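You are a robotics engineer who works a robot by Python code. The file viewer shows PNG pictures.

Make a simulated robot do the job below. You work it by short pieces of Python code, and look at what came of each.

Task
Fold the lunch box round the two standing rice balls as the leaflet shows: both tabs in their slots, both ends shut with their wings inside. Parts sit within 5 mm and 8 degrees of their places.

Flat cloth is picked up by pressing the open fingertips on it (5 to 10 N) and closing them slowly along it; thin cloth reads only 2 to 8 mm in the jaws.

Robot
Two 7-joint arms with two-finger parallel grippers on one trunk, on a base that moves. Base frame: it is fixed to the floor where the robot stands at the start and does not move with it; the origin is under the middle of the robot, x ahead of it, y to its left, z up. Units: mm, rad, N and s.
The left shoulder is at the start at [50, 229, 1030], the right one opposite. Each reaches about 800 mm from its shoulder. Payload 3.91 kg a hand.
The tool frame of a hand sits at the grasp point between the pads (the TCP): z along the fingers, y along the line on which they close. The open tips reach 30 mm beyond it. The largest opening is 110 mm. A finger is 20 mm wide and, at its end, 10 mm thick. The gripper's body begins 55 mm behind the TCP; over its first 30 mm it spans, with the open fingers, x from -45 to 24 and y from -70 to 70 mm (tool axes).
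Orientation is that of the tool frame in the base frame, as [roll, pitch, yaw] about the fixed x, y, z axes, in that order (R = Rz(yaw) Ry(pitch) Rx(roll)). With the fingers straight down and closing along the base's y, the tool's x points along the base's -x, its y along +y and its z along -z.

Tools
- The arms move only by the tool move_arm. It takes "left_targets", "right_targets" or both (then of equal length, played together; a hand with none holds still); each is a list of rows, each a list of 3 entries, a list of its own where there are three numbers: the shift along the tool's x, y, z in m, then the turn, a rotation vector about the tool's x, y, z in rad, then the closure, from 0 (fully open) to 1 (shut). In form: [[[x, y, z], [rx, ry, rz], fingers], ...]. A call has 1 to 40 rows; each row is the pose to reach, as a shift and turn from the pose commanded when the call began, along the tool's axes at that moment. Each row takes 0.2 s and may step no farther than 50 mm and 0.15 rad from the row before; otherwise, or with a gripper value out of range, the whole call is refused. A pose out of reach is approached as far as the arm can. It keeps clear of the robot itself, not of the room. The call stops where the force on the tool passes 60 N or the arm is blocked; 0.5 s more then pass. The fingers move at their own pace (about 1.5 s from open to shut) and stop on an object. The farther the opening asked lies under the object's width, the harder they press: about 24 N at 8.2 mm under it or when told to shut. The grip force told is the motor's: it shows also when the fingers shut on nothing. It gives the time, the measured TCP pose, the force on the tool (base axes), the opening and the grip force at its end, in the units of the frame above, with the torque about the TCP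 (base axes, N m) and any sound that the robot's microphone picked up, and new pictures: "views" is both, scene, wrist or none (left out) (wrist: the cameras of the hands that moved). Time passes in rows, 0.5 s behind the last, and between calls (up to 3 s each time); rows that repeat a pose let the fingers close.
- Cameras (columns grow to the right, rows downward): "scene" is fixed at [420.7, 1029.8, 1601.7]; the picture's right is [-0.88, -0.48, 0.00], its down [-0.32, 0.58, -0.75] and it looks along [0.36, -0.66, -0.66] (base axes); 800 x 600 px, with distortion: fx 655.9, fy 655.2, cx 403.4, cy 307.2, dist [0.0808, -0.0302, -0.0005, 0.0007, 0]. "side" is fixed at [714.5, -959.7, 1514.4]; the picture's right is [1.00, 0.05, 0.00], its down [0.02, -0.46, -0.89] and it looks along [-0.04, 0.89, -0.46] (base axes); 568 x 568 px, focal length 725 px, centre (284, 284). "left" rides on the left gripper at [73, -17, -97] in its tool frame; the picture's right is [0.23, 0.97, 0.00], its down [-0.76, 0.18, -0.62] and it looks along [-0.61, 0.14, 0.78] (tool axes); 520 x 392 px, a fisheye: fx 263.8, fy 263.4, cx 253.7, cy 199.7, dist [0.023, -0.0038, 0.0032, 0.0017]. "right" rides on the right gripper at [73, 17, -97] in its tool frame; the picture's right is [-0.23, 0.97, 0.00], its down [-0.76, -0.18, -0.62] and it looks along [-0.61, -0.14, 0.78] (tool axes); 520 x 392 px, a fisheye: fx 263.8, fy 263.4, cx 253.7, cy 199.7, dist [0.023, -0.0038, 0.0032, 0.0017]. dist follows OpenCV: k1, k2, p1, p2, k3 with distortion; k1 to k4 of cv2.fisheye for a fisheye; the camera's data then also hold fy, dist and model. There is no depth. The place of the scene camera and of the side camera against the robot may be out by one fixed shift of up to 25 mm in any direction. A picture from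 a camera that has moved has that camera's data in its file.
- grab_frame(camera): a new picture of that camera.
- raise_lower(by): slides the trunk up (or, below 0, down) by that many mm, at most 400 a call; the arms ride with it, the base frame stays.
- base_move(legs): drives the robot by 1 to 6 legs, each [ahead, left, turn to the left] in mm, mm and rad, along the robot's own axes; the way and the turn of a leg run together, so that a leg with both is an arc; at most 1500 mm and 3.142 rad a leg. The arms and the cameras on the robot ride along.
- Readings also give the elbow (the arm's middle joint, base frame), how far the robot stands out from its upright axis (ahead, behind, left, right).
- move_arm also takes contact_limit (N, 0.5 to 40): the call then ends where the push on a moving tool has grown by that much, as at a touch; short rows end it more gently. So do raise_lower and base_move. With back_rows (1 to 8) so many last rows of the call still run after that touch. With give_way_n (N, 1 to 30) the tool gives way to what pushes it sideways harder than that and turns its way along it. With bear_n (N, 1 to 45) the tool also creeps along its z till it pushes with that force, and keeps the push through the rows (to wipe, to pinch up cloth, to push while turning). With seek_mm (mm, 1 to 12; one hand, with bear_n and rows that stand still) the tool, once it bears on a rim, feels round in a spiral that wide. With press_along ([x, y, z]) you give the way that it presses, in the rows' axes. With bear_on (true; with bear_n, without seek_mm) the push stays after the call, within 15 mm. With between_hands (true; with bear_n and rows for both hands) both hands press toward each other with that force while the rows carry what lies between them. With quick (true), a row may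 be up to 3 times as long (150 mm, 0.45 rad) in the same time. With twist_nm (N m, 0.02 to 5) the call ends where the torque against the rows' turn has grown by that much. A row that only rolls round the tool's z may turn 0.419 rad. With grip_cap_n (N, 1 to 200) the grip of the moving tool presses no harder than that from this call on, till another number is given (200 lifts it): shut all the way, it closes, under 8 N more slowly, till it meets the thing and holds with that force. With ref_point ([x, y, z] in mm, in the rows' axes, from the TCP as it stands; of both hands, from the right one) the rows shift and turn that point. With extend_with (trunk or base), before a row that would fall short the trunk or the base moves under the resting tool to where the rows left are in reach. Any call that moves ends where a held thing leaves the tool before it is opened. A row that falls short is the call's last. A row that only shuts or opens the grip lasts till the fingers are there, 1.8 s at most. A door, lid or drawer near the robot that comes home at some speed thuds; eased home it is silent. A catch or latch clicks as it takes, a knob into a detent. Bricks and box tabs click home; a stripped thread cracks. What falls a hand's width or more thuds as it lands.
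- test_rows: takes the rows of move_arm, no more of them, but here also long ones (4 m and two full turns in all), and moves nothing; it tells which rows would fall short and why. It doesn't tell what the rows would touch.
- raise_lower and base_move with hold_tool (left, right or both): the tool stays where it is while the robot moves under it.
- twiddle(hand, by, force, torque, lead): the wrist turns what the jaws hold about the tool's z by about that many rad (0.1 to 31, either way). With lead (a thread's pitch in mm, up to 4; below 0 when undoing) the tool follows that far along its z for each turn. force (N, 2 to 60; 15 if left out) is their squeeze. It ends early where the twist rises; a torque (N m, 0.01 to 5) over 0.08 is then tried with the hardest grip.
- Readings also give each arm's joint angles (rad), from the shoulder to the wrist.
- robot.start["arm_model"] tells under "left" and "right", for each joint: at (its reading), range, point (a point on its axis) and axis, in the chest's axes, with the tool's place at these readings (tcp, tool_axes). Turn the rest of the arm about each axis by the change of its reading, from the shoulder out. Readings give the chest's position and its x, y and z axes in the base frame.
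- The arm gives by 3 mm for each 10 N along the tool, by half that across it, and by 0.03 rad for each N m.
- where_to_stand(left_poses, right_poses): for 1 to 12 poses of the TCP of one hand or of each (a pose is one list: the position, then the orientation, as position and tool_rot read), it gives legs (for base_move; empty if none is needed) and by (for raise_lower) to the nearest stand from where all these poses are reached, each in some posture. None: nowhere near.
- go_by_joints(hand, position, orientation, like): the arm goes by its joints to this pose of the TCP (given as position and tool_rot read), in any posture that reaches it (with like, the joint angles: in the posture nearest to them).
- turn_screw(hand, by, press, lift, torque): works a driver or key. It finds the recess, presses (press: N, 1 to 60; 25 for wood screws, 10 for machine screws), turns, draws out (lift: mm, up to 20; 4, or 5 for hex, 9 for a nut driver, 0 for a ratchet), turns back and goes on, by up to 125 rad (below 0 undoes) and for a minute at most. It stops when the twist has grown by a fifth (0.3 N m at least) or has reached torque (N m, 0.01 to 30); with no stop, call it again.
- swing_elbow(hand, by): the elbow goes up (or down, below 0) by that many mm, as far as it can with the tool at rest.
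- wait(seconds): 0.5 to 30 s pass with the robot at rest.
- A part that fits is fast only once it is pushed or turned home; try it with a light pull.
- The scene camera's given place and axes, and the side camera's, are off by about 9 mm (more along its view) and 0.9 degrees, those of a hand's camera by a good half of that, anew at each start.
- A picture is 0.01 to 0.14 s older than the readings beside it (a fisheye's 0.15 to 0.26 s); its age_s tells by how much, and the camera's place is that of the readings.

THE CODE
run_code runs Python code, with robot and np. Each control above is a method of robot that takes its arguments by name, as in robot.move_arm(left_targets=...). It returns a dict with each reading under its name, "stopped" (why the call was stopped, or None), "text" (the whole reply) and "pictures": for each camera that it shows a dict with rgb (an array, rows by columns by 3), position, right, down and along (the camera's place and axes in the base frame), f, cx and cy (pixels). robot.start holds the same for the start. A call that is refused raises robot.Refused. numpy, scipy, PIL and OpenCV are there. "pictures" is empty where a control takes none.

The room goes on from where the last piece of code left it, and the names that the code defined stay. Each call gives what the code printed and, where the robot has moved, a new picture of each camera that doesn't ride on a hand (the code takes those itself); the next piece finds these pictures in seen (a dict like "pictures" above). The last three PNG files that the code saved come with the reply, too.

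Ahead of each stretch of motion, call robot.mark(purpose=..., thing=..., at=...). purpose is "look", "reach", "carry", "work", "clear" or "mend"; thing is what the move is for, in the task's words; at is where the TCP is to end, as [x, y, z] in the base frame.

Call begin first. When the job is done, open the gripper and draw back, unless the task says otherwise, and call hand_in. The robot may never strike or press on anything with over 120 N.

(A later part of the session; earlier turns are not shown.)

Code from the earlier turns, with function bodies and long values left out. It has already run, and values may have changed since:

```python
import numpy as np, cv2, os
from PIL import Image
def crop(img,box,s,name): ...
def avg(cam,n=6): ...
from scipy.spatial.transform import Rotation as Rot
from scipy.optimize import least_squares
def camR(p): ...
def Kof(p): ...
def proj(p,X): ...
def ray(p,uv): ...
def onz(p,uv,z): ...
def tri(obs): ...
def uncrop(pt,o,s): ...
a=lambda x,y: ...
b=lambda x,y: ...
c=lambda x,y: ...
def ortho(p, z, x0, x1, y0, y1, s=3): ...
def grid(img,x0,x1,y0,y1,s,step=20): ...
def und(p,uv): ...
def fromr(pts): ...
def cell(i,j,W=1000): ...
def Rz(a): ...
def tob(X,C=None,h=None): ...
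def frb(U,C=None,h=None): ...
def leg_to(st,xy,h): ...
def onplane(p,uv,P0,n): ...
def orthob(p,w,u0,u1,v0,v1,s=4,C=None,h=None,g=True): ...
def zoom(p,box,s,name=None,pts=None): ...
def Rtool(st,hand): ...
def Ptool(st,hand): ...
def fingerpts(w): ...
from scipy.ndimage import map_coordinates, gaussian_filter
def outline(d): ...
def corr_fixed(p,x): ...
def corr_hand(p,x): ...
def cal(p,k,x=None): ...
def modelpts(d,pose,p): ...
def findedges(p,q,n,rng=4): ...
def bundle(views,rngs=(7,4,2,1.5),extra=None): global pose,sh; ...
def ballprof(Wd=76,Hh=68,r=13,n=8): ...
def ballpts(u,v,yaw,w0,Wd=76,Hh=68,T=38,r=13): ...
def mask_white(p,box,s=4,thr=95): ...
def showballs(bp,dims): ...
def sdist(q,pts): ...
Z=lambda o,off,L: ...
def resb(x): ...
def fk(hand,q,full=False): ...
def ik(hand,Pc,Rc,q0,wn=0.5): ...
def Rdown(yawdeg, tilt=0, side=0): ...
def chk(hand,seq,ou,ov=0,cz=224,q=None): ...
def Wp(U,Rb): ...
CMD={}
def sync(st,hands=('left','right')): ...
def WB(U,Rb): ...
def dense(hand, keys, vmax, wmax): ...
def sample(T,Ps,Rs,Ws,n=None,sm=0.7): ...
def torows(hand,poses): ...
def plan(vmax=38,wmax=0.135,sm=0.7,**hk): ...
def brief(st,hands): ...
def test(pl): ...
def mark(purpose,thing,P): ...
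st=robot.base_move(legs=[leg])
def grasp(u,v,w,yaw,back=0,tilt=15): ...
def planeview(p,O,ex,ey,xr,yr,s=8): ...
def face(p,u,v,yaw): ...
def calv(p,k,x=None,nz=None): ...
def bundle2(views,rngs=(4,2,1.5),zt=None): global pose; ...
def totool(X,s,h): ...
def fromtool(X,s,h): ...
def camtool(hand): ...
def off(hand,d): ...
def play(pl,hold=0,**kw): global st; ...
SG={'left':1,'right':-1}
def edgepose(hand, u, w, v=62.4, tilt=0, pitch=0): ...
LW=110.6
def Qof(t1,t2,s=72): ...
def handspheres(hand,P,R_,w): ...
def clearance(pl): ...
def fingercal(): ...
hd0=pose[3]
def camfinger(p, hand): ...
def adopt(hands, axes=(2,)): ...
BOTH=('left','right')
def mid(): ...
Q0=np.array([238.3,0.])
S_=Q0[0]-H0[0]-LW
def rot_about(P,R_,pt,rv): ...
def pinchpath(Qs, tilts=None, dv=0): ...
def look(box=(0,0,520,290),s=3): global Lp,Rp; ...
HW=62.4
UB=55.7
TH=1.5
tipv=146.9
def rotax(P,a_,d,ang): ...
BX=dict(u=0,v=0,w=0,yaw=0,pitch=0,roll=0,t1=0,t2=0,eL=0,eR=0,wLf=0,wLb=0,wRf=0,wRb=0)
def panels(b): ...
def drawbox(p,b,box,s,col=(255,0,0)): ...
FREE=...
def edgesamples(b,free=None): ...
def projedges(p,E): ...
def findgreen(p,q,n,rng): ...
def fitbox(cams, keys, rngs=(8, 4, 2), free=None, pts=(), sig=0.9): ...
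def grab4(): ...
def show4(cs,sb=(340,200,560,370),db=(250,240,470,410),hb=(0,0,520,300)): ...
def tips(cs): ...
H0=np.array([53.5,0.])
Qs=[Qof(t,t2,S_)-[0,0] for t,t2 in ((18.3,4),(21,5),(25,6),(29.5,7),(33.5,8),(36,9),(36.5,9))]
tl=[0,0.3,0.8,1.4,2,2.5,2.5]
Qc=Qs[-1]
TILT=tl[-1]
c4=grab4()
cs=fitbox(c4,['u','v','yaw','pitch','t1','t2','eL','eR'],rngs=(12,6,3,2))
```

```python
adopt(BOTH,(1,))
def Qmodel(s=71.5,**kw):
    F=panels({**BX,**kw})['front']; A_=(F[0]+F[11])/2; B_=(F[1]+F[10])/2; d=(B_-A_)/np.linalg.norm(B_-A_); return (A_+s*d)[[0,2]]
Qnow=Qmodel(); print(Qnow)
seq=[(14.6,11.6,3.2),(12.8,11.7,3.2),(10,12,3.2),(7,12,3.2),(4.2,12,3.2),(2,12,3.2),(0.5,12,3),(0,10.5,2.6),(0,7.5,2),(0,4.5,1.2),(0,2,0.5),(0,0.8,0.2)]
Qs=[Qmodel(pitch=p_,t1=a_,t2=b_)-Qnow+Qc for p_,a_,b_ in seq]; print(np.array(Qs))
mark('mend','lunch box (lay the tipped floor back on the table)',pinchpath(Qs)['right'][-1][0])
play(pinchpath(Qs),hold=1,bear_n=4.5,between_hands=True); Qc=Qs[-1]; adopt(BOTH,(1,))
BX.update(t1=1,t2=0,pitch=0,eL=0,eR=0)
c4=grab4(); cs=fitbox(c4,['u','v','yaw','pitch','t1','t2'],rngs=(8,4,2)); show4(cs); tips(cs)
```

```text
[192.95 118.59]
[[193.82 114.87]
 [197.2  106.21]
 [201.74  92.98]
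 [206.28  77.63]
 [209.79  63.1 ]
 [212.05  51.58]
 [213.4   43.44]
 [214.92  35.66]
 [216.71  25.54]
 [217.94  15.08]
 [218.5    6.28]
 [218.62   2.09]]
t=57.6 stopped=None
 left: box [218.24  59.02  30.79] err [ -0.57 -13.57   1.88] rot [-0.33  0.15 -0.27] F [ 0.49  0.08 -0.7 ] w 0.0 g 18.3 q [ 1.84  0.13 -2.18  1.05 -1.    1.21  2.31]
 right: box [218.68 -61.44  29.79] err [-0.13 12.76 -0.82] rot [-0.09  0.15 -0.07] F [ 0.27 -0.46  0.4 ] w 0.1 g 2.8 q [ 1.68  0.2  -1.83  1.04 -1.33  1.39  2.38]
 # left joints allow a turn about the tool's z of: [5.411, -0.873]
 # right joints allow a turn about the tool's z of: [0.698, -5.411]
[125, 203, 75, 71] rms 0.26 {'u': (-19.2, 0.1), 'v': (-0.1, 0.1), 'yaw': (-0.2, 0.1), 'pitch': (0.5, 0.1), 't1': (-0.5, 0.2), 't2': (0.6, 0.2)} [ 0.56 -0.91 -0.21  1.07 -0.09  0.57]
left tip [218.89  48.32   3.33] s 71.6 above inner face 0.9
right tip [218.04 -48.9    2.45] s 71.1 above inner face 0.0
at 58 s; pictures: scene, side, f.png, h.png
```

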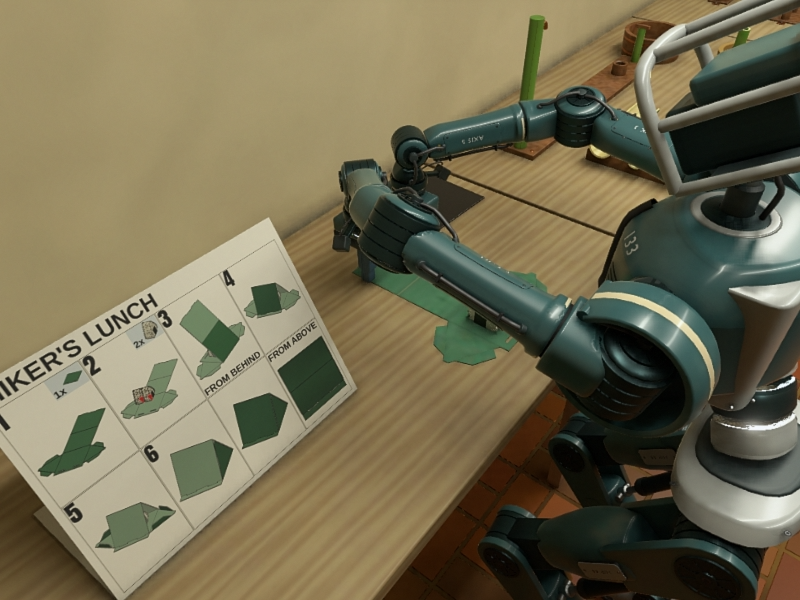

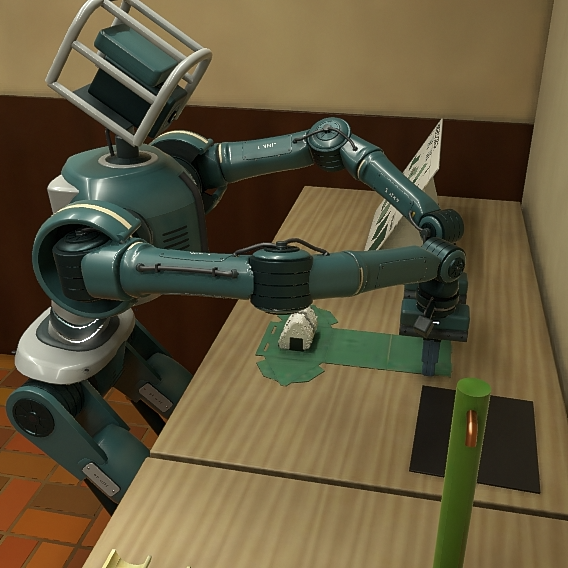

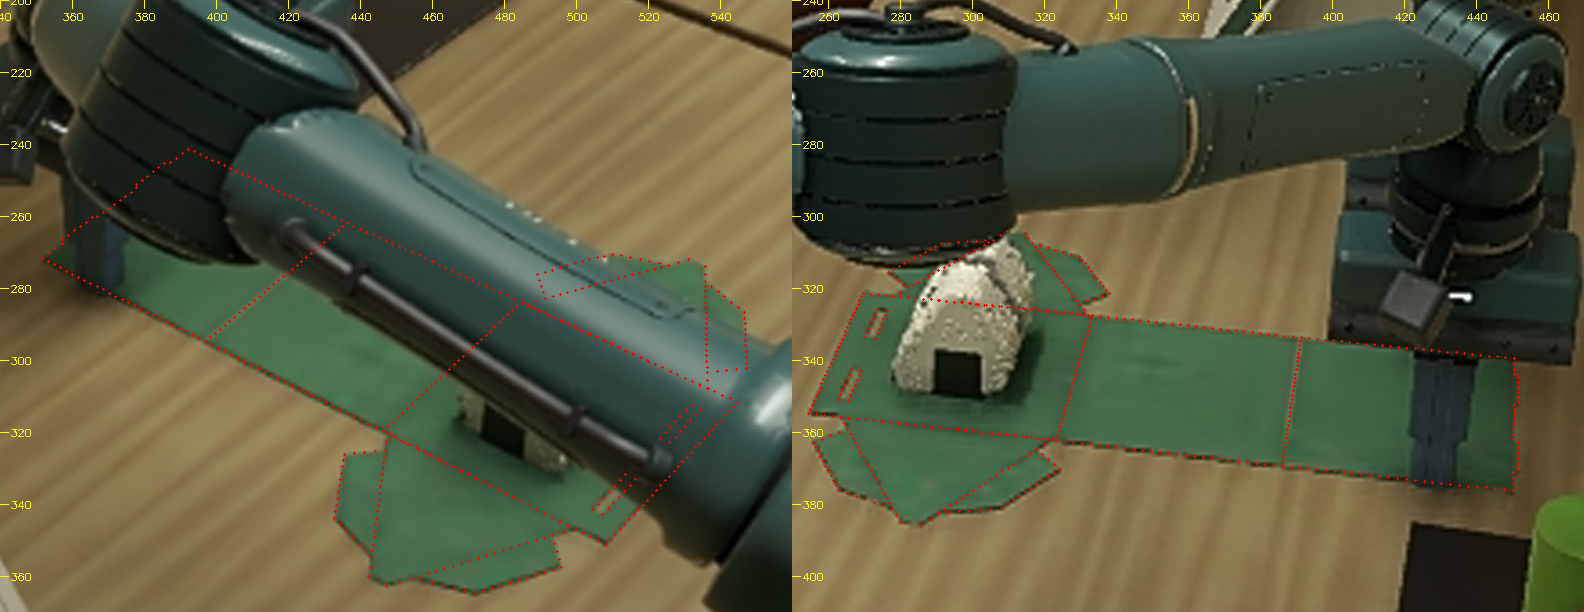

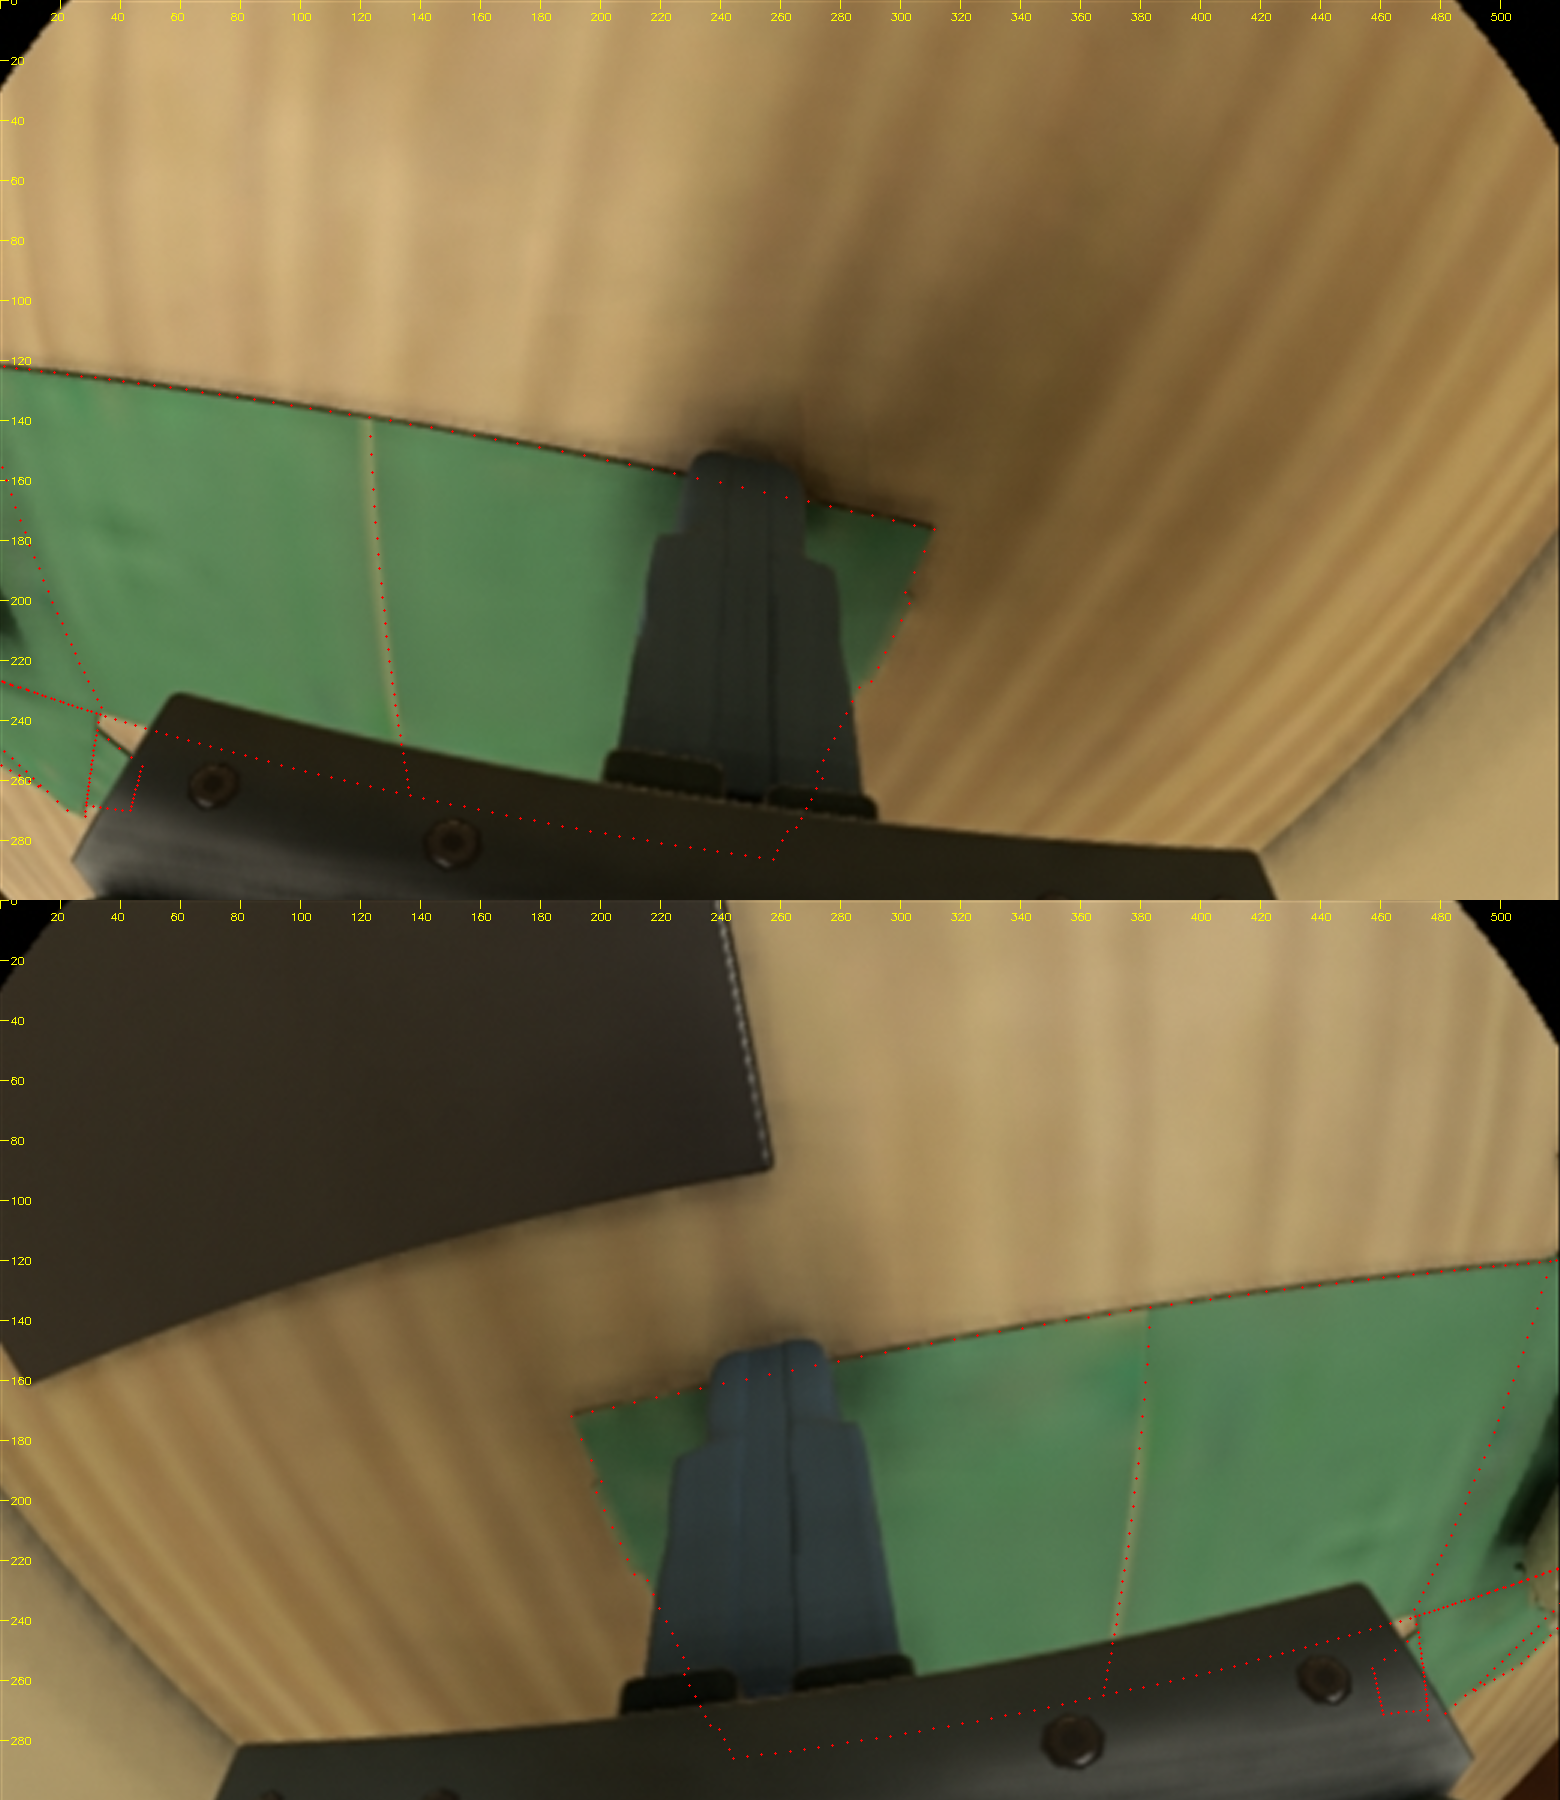

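```python
BX.update(pitch=0,t1=0,t2=0); TIPZ=28.
UO=BX['u']
def tippose(U,Rb,pt=(0,0,0)):
    # pt: point of the fingertip (tool x,y; z from the tip) that is to be at U
    return WB(np.array(U,float)-Rb@(np.array(pt,float)+[0,0,TIPZ]),Rb)
RHOLD=Rdown(270,15); RHOOK=Rdown(-180,-6)
hold_=lambda w: tippose((UO+6,95,w),RHOLD,(10,0,0))
hook=lambda u,w,R_=RHOOK,v=-3: tippose((u,v,w),R_,(-10,0,0))
adopt(BOTH,(1,2))
kl=[(off('left',(-25,30,25)),CMD['left'][1],5),(*tippose((40,105,35),Rdown(270,12),(10,0,0)),40),(*hold_(6),40,0.7)]
kr=[(off('right',(4,-8,18)),CMD['right'][1],0,0.2),(*hook(255,22,Rdown(-215,-4),-35),0),(*hook(262,4),0,0.6)]
pl=plan(left=kl,right=kr); o=clearance(pl); print(o[:,0].round()); test(pl)
# the sweep and the later side grip
H0=np.array([UO+UB,0.75])
def pol(r,th): return H0+r*np.array([np.cos(np.radians(th)),np.sin(np.radians(th))])
def sidegrip(t1,t2,s=35,depth=14,beta=0,back=0):
    Q=Qof(t1,t2,s); an=np.radians(t1+t2); es=np.array([np.cos(an),0,np.sin(an)]); ev=np.array([0,1.,0]); b_=np.radians(beta)
    z=ev*np.cos(b_)+es*np.sin(b_); x=-es*np.cos(b_)+ev*np.sin(b_); Rb=np.stack([x,np.cross(z,x),z],1)
    return tippose(np.array([Q[0],-HW+depth,Q[1]])-back*z,Rb)
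sw=[(*hook(*pol(r,th)),0) for r,th in ((220,2),(216,20),(210,40),(200,60),(180,80),(160,100),(150,123))]
for beta in (0,15):
    sg=[(*hook(*pol(160,90),v=-60),0),(*sidegrip(95,15,beta=beta,back=50),40),(*sidegrip(95,15,beta=beta),40)]+[(*sidegrip(a_,b_,beta=beta),0) for a_,b_ in((115,30),(120,60),(120,90),(120,120))]
    pl2=plan(right=kr+sw+sg); pl2['left']=(pl['left']+[pl['left'][-1]]*200)[:len(pl2['right'])]
    test(pl2); o=clearance(pl2); print(o[:,0].round()[15:]); print(o[:,2].round()[-25:])
```

```text
hand-hand 23.0 0 leaflet 74.0 5 table 73.0 q {'left': array([ 2.19,  0.6 , -2.31,  2.23, -1.27,  0.75,  2.9 ]), 'right': array([ 1.61, -0.16, -1.79,  0.49, -1.41,  1.41,  0.64])}
[ 23.  35.  51.  63.  72.  83.  90.  99. 111. 125. 137. 145. 152. 159. 166. 166. 166.]
17 rows: every row is in reach
64 rows: every row is in reach
hand-hand 19.0 25 leaflet 74.0 5 table 8.0 q {'left': array([ 2.19,  0.6 , -2.31,  2.23, -1.27,  0.75,  2.9 ]), 'right': array([ 0.42,  1.07, -0.88,  2.17, -0.54,  0.65, -1.12])}
[165. 165. 162. 159. 138. 113.  88.  63.  40.  23.  19.  27.  45.  70.  90. 105. 118. 120. 121. 123. 126. 128. 132. 136. 141. 146. 151. 153. 147.
 126. 109. 106. 107. 106. 107. 108. 110. 111. 112. 114. 115. 116. 117. 118. 118. 119. 120. 120. 120.]
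[75. 75. 69. 53. 41. 36. 34. 32. 32. 32. 34. 37. 35. 28. 22. 17. 13. 10.  9.  8.  9. 10. 12. 13. 13.]
65 rows: every row is in reach
hand-hand 19.0 25 leaflet 74.0 5 table 1.0 q {'left': array([ 2.19,  0.6 , -2.31,  2.23, -1.27,  0.75,  2.9 ]), 'right': array([ 0.76,  1.09, -1.07,  2.16, -0.75,  0.75, -0.79])}
[165. 165. 162. 159. 137. 113.  87.  62.  39.  23.  19.  28.  46.  71.  91. 105. 118. 118. 119. 120. 122. 124. 127. 131. 135. 139. 144. 150. 151.
 146. 125. 109. 106. 107. 106. 107. 108. 109. 110. 112. 113. 114. 115. 116. 117. 117. 118. 119. 119. 119.]
[64. 45. 27. 11.  1.  1.  4.  5.  7. 11. 16. 22. 27. 23. 20. 18. 18. 18. 20. 22. 25. 29. 33. 35. 35.]
at 58 s; pictures: scene, side
```

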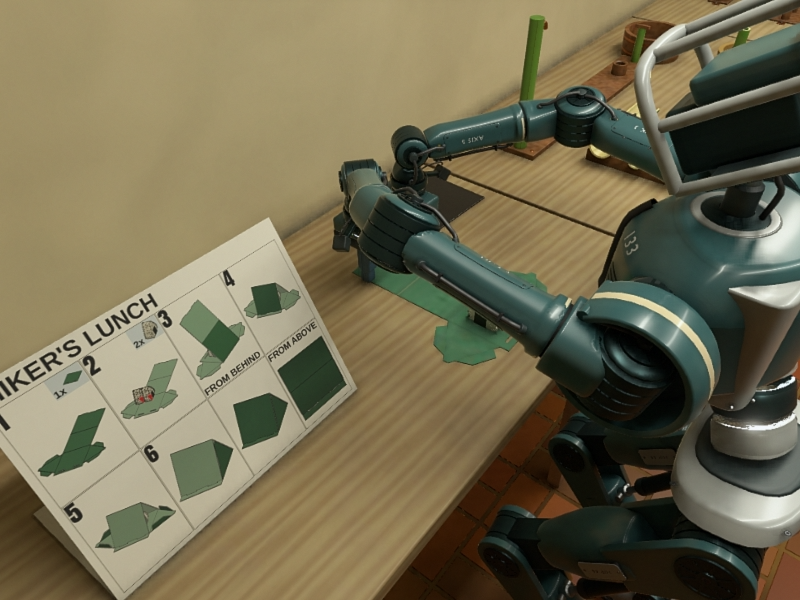

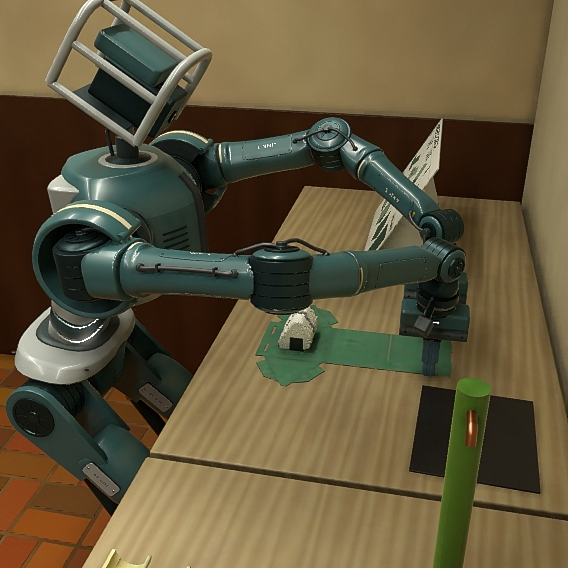

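```python
RHOLD=Rdown(270,20)
kl=[(off('left',(-25,30,25)),CMD['left'][1],5),(*tippose((40,105,35),Rdown(270,16),(10,0,0)),40),(*hold_(5),40,0.7)]
kr=[(off('right',(4,-8,18)),CMD['right'][1],0,0.2),(*hook(255,22,Rdown(-215,-4),-35),0),(*hook(262,4,v=-4),0,0.6)]
pl=plan(left=kl,right=kr); test(pl)
mark('reach',"lunch box's left end (to hold it down) and its far edge",hook(262,4)[0])
play(pl)
c4=grab4(); cs=fitbox(c4,['u','v','yaw'],rngs=(6,3,2)); show4(cs)
for h,p in zip(BOTH,cs[2:]):
    Pt,Rt=camfinger(p,h); print(h,tob(Pt+Rt@[-10,0,30]),tob(Pt+Rt@[10,0,30]))
```

```text
17 rows: every row is in reach
t=61.3 stopped=None
 left: box [-12.68  95.23  33.99] err [ 0.51  0.05 -0.74] rot [-0.14  0.23  0.02] F [ 0.02 -0.81  0.7 ] w 39.2 g 0.1 q [ 2.16  0.67 -2.31  2.25 -1.28  0.7   2.85]
 right: box [268.83  -3.94  33.99] err [-0.19  0.06  1.1 ] rot [-0.1  -0.33  0.09] F [ 0.24 -0.27 -0.3 ] w 0.1 g 2.7 q [ 1.61 -0.15 -1.78  0.5  -1.43  1.42  0.65]
 # left joints allow a turn about the tool's z of: [5.934, -0.349]
 # right joints allow a turn about the tool's z of: [2.269, -3.665]
[63, 220, 192, 50] rms 0.33 {'u': (-19.4, 0.1), 'v': (0.9, 0.2), 'yaw': (-0.0, 0.1)} [ 2.28  0.78  1.42 -1.85  1.2   1.31]
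left [-11.15  75.59  11.57] [-11.21  94.42   4.81]
right [260.34  -2.01   3.46] [280.25  -2.06   5.39]
at 61 s; pictures: scene, side, f.png, h.png
```

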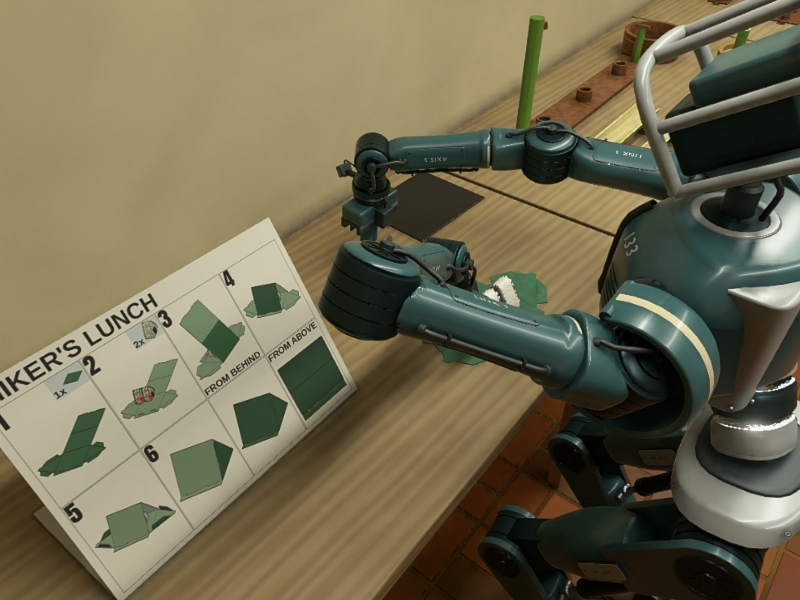

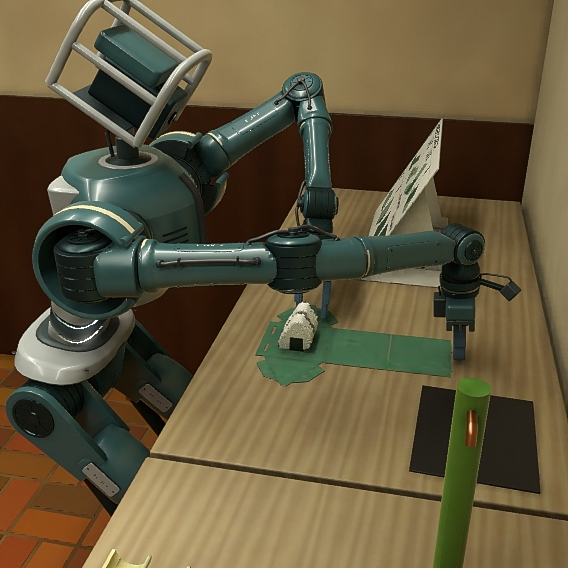

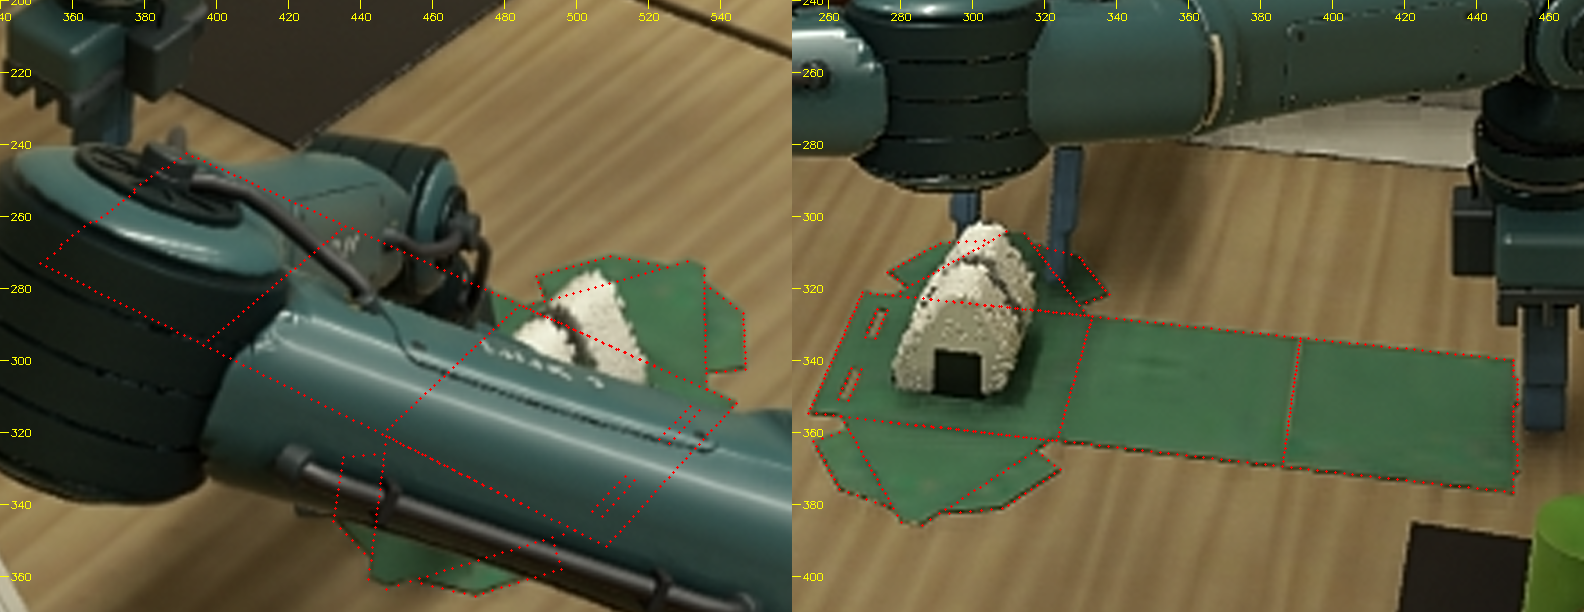

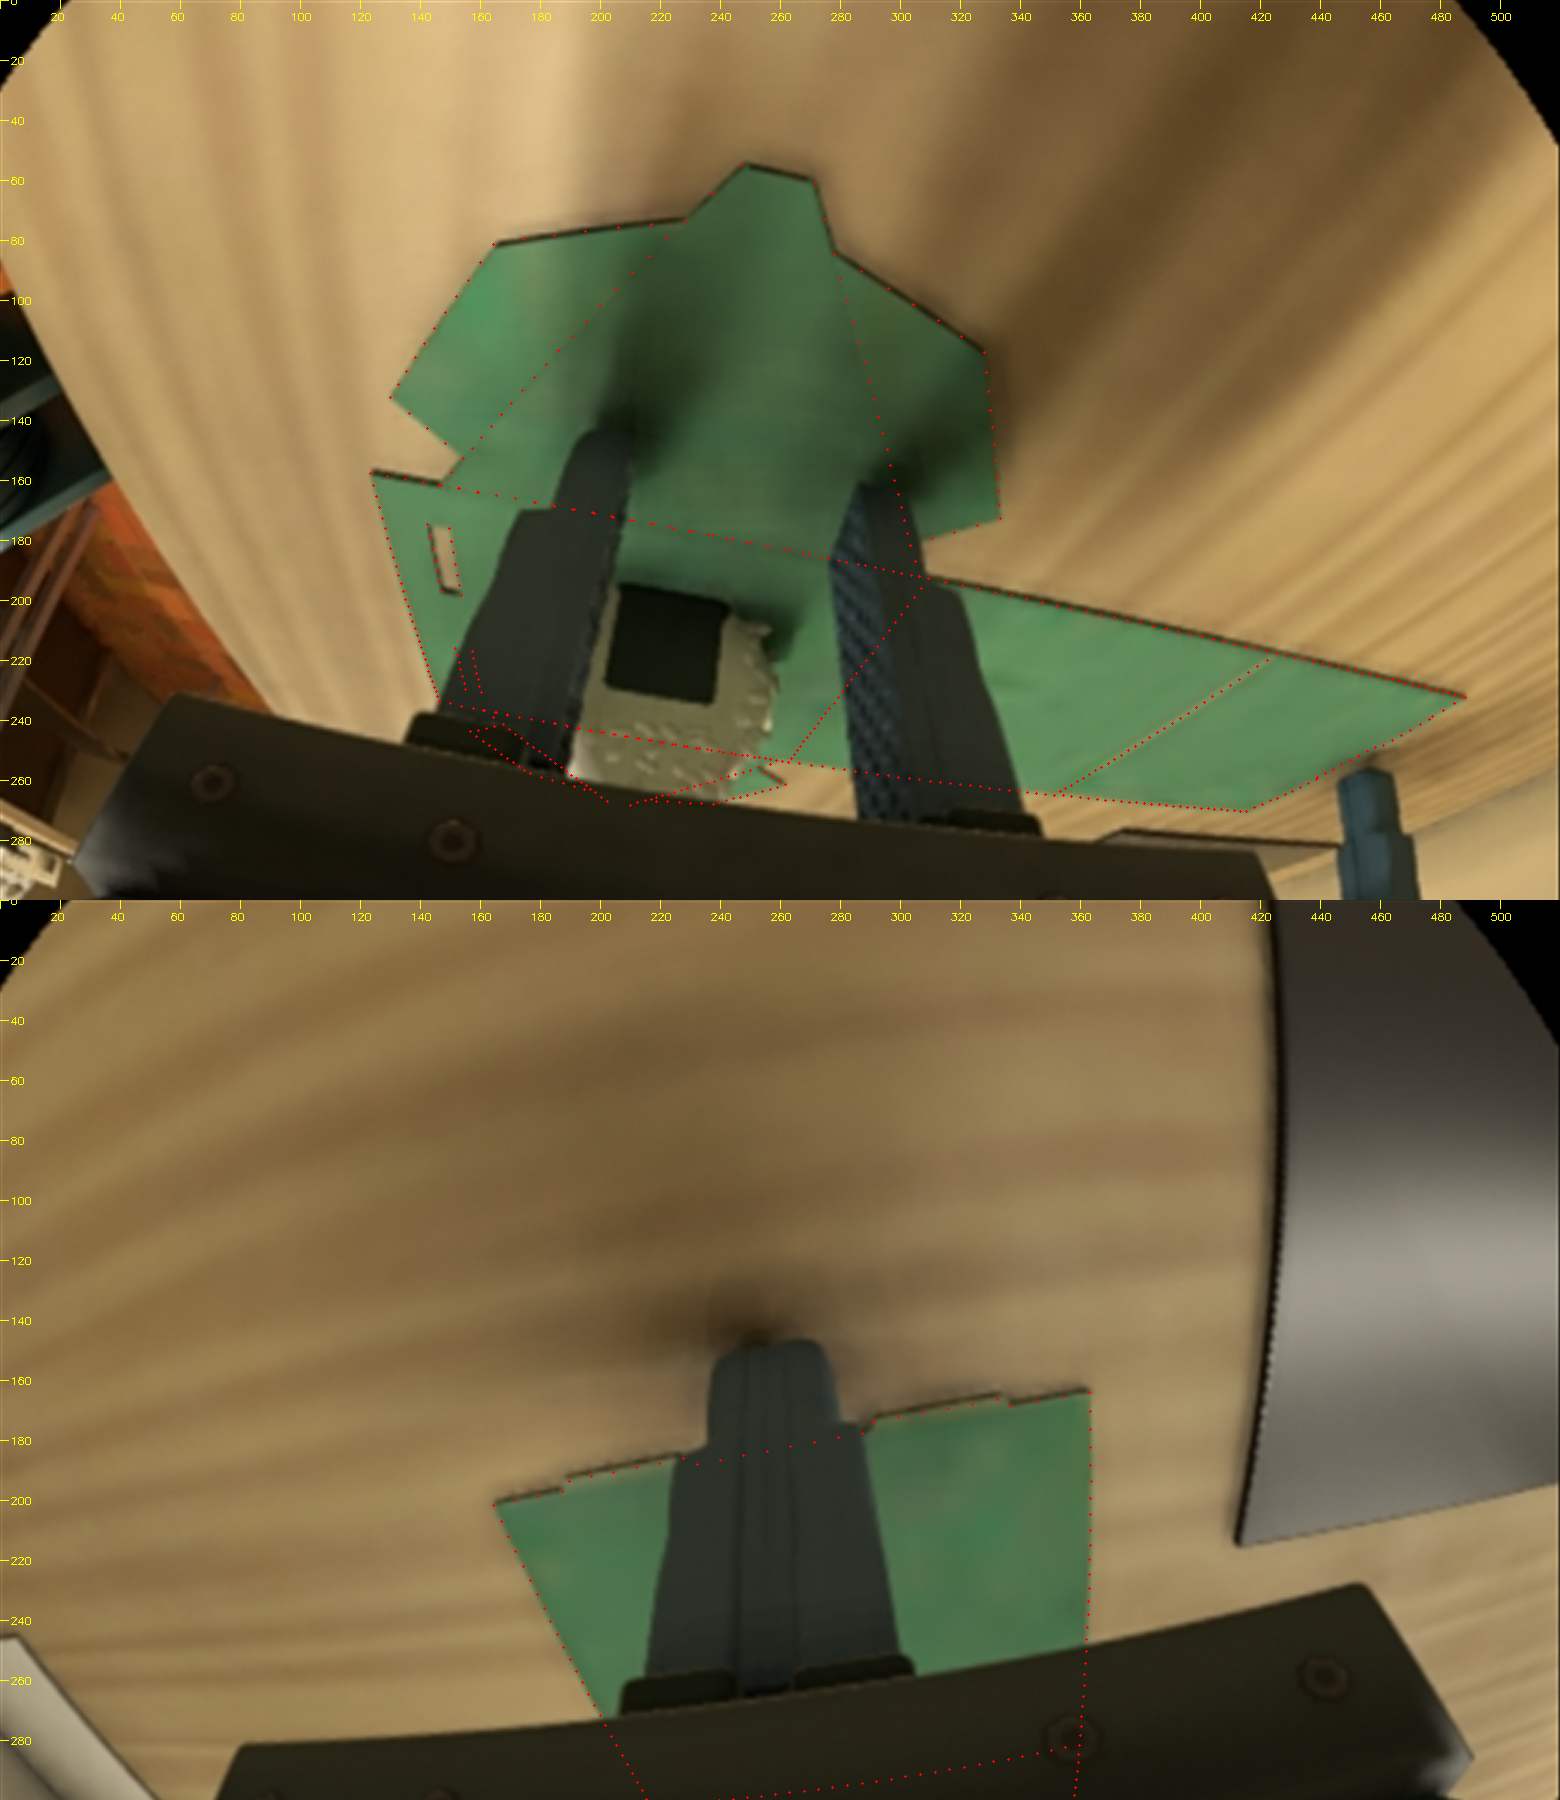

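```python
def tdir(h,d): return [float(x) for x in CMD[h][1].T@Rz(hd0)@np.array(d,float)]
mark('work',"lunch box's left end (hold it down)",off('left',(0,0,-4)))
play({'left':[(off('left',(0,0,-3)),CMD['left'][1],40)]},hold=4,bear_n=26,bear_on=True,press_along=tdir('left',(0,0,-1))); adopt(['left'])
mark('reach',"lunch box's far edge",off('right',(-4,0,-4)))
Rr=CMD['right'][1]
play({'right':[(off('right',(-1,1,-2)),Rr,0),(off('right',(-1.5,1,-3)),Rr,0)]},hold=5,bear_n=1.6,press_along=tdir('right',(0,0,-1)))
print(st['left_ft_force'],tob(Ptool(st,'left')))
```

```text
t=62.5 stopped=None
 left: box [-12.56  95.14  30.59] err [ 0.63 -0.04 -1.14] rot [-0.35  0.06 -0.09] F [-2.14  4.63 25.5 ] w 39.2 g 0.0 q [ 2.15  0.67 -2.31  2.24 -1.29  0.69  2.85]
 # left_mean force: [-1.25, 5.24, 24.44]
 # right_mean force: [0.35, 0.16, -0.2]
 # left joints allow a turn about the tool's z of: [5.934, -0.349]
t=64.1 stopped=None
 right: box [265.06  -3.11  28.49] err [-2.46 -0.11 -1.4 ] rot [-0.04 -0.04  0.09] F [0.48 0.18 2.3 ] w 0.1 g 3.0 q [ 1.6  -0.14 -1.78  0.53 -1.43  1.41  0.66]
 # left_mean force: [-0.92, 4.9, 25.14]
 # right_mean force: [0.05, 0.4, 0.45]
 # right joints allow a turn about the tool's z of: [2.269, -3.665]
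[-1.2, 5.0, 24.1] [-12.56  95.14  30.69]
at 64 s; pictures: scene, side
```

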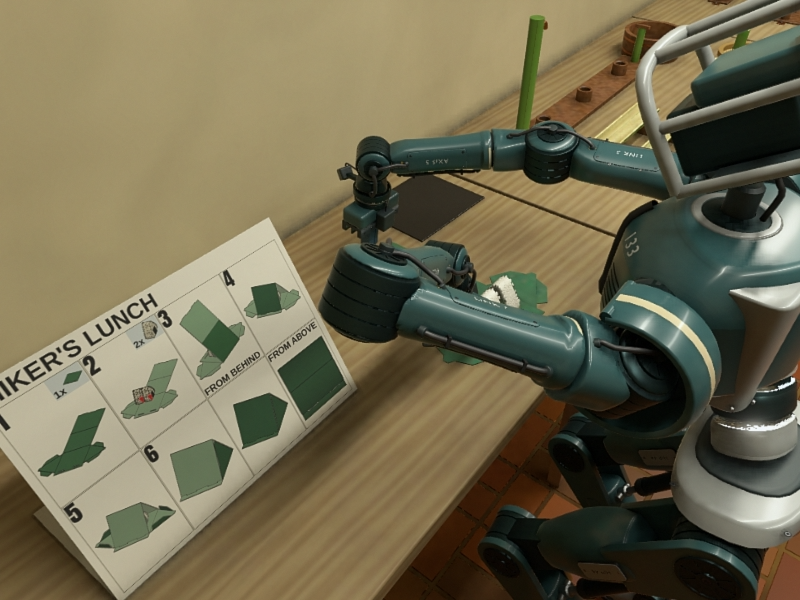

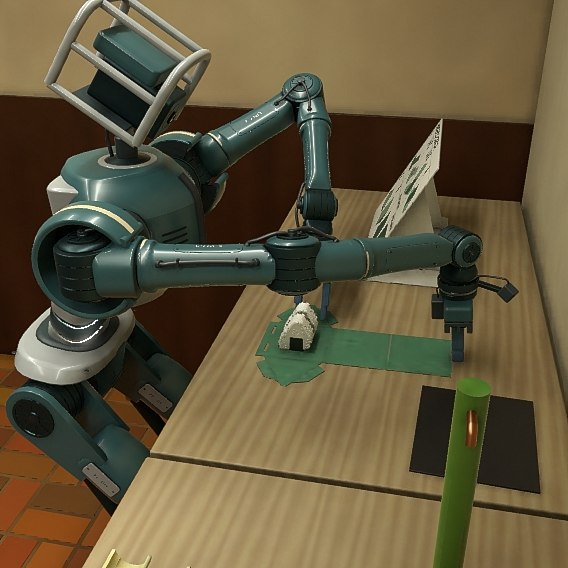

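```python
adopt(['right'])
play({'right':[(off('right',(-1.2,0,0.1)),Rr,0),(off('right',(-2,0,0.15)),Rr,0)]},hold=5,bear_n=4.5,press_along=tdir('right',(-1,0,0)))
c4=grab4(); cs=fitbox(c4,['u','v','yaw'],rngs=(3,2))
Pt,Rt=camfinger(cs[3],'right'); print('tip edge',tob(Pt+Rt@[-9.5,0,30]),'far edge',panels(BX)['front'][5:7,0])
```

```text
t=65.7 stopped=None
 right: box [263.42  -2.36  28.09] err [-2.1   0.64 -0.55] rot [-0.05  0.13  0.14] F [3.77 0.49 2.5 ] w 0.1 g 3.0 q [ 1.6  -0.12 -1.78  0.57 -1.44  1.4   0.69]
 # left_mean force: [-1.24, 5.04, 25.07]
 # right_mean force: [3.69, 0.01, 2.25]
 # right joints allow a turn about the tool's z of: [2.269, -3.665]
[65, 219, 185, 50] rms 0.35 {'u': (-19.4, 0.1), 'v': (0.8, 0.2), 'yaw': (-0.0, 0.1)} [ 0.17 -0.93  1.24 -3.38 -0.89  0.95]
tip edge [256.96  -1.04  -1.34] far edge [256.61 256.58]
at 66 s; pictures: scene, side
```

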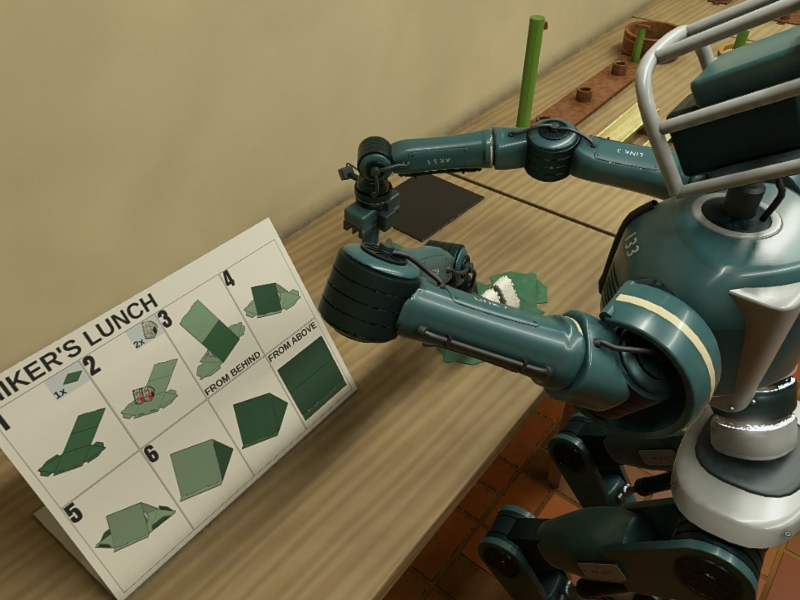

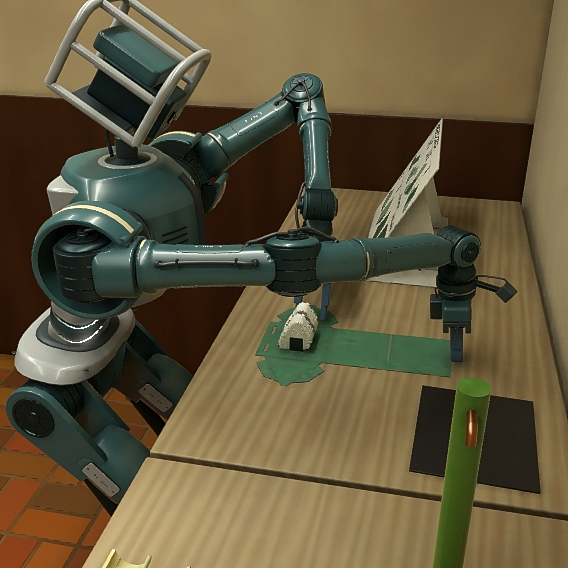

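```python
adopt(['right'],(0,))
NEAR=np.array([-10,0,TIPZ]); T0=tob(CMD['right'][0]+CMD['right'][1]@NEAR); print(T0)
def poke(u,w,tilt=0,v=None): return (*tippose((u,T0[1] if v is None else v,w),Rdown(-180,tilt),(-10,0,0)),0)
RF=109.7
rows=[poke(T0[0]-0.6,T0[2]+0.2,-6),poke(T0[0]-0.9,T0[2]+0.5,-6)]
for ph,ti in ((1,-6),(3,-6),(6.5,-6),(11,-6),(17,-5.5),(23,-4.5),(29,-3.5),(35,-2.5),(41,-1.5),(45,-0.5),(47,0)):
    rows.append(poke(T0[0]-0.9-RF*(1-np.cos(np.radians(ph))),T0[2]+0.5+RF*np.sin(np.radians(ph)),ti))
mark('work',"lunch box's long flap (roll it up)",rows[-1][0])
play({'right':rows},hold=2,bear_n=4,press_along=tdir('right',(-1,0,0)))
BX.update(t2=45)
c4=grab4(); cs=fitbox(c4,['u','v','yaw','t1','t2'],rngs=(10,5,2)); show4(cs)
def tipinfo(cs):
    Pt,Rt=camfinger(cs[3],'right'); F=panels(BX)['front']; A_=(F[0]+F[11])/2; B_=(F[1]+F[10])/2; d=(B_-A_)/np.linalg.norm(B_-A_); nn=np.cross(d,[0,1,0])
    for nm,x in(('near',-10),('far',10)):
        for src,T_ in (('cam',tob(Pt+Rt@[x*0.95,0,30])),('read',tob(fromtool([x,0,TIPZ],st,'right')))):
            print(nm,src,T_,'s',round(float((T_-A_)@d),1),'n',round(float((T_-A_)@nn),1))
    print('ridge',A_,'edge',B_)
tipinfo(cs)
```

```text
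[256.4   -3.    -0.25]
t=69.1 stopped=None
 right: box [228.86  -0.75 108.89] err [-1.75  2.25  0.41] rot [-0.15 -0.    0.14] F [-0.08  0.49  0.  ] w 0.1 g 3.4 q [ 1.74 -0.06 -1.71  0.71 -1.35  1.61  0.76]
 # left_mean force: [-1.2, 5.14, 27.21]
 # right_mean force: [0.11, 0.37, 0.26]
 # right joints allow a turn about the tool's z of: [2.269, -3.665]
[65, 234, 189, 106] rms 0.29 {'u': (-19.5, 0.1), 'v': (0.6, 0.2), 'yaw': (-0.3, 0.1), 't1': (0.2, 0.1), 't2': (-0.1, 0.2)} [ 0.45 -0.81  1.19 -1.67 -0.05 -0.15]
near cam [218.45  -1.03  79.71] s 71.8 n 78.4
near read [218.86  -0.8   80.89] s 72.2 n 79.6
far cam [237.45  -1.06  79.75] s 90.8 n 78.4
far read [238.86  -0.85  80.89] s 92.2 n 79.5
ridge [146.78  -0.3    1.18] edge [256.48  -0.9    1.37]
at 69 s; pictures: scene, side, f.png, h.png
```

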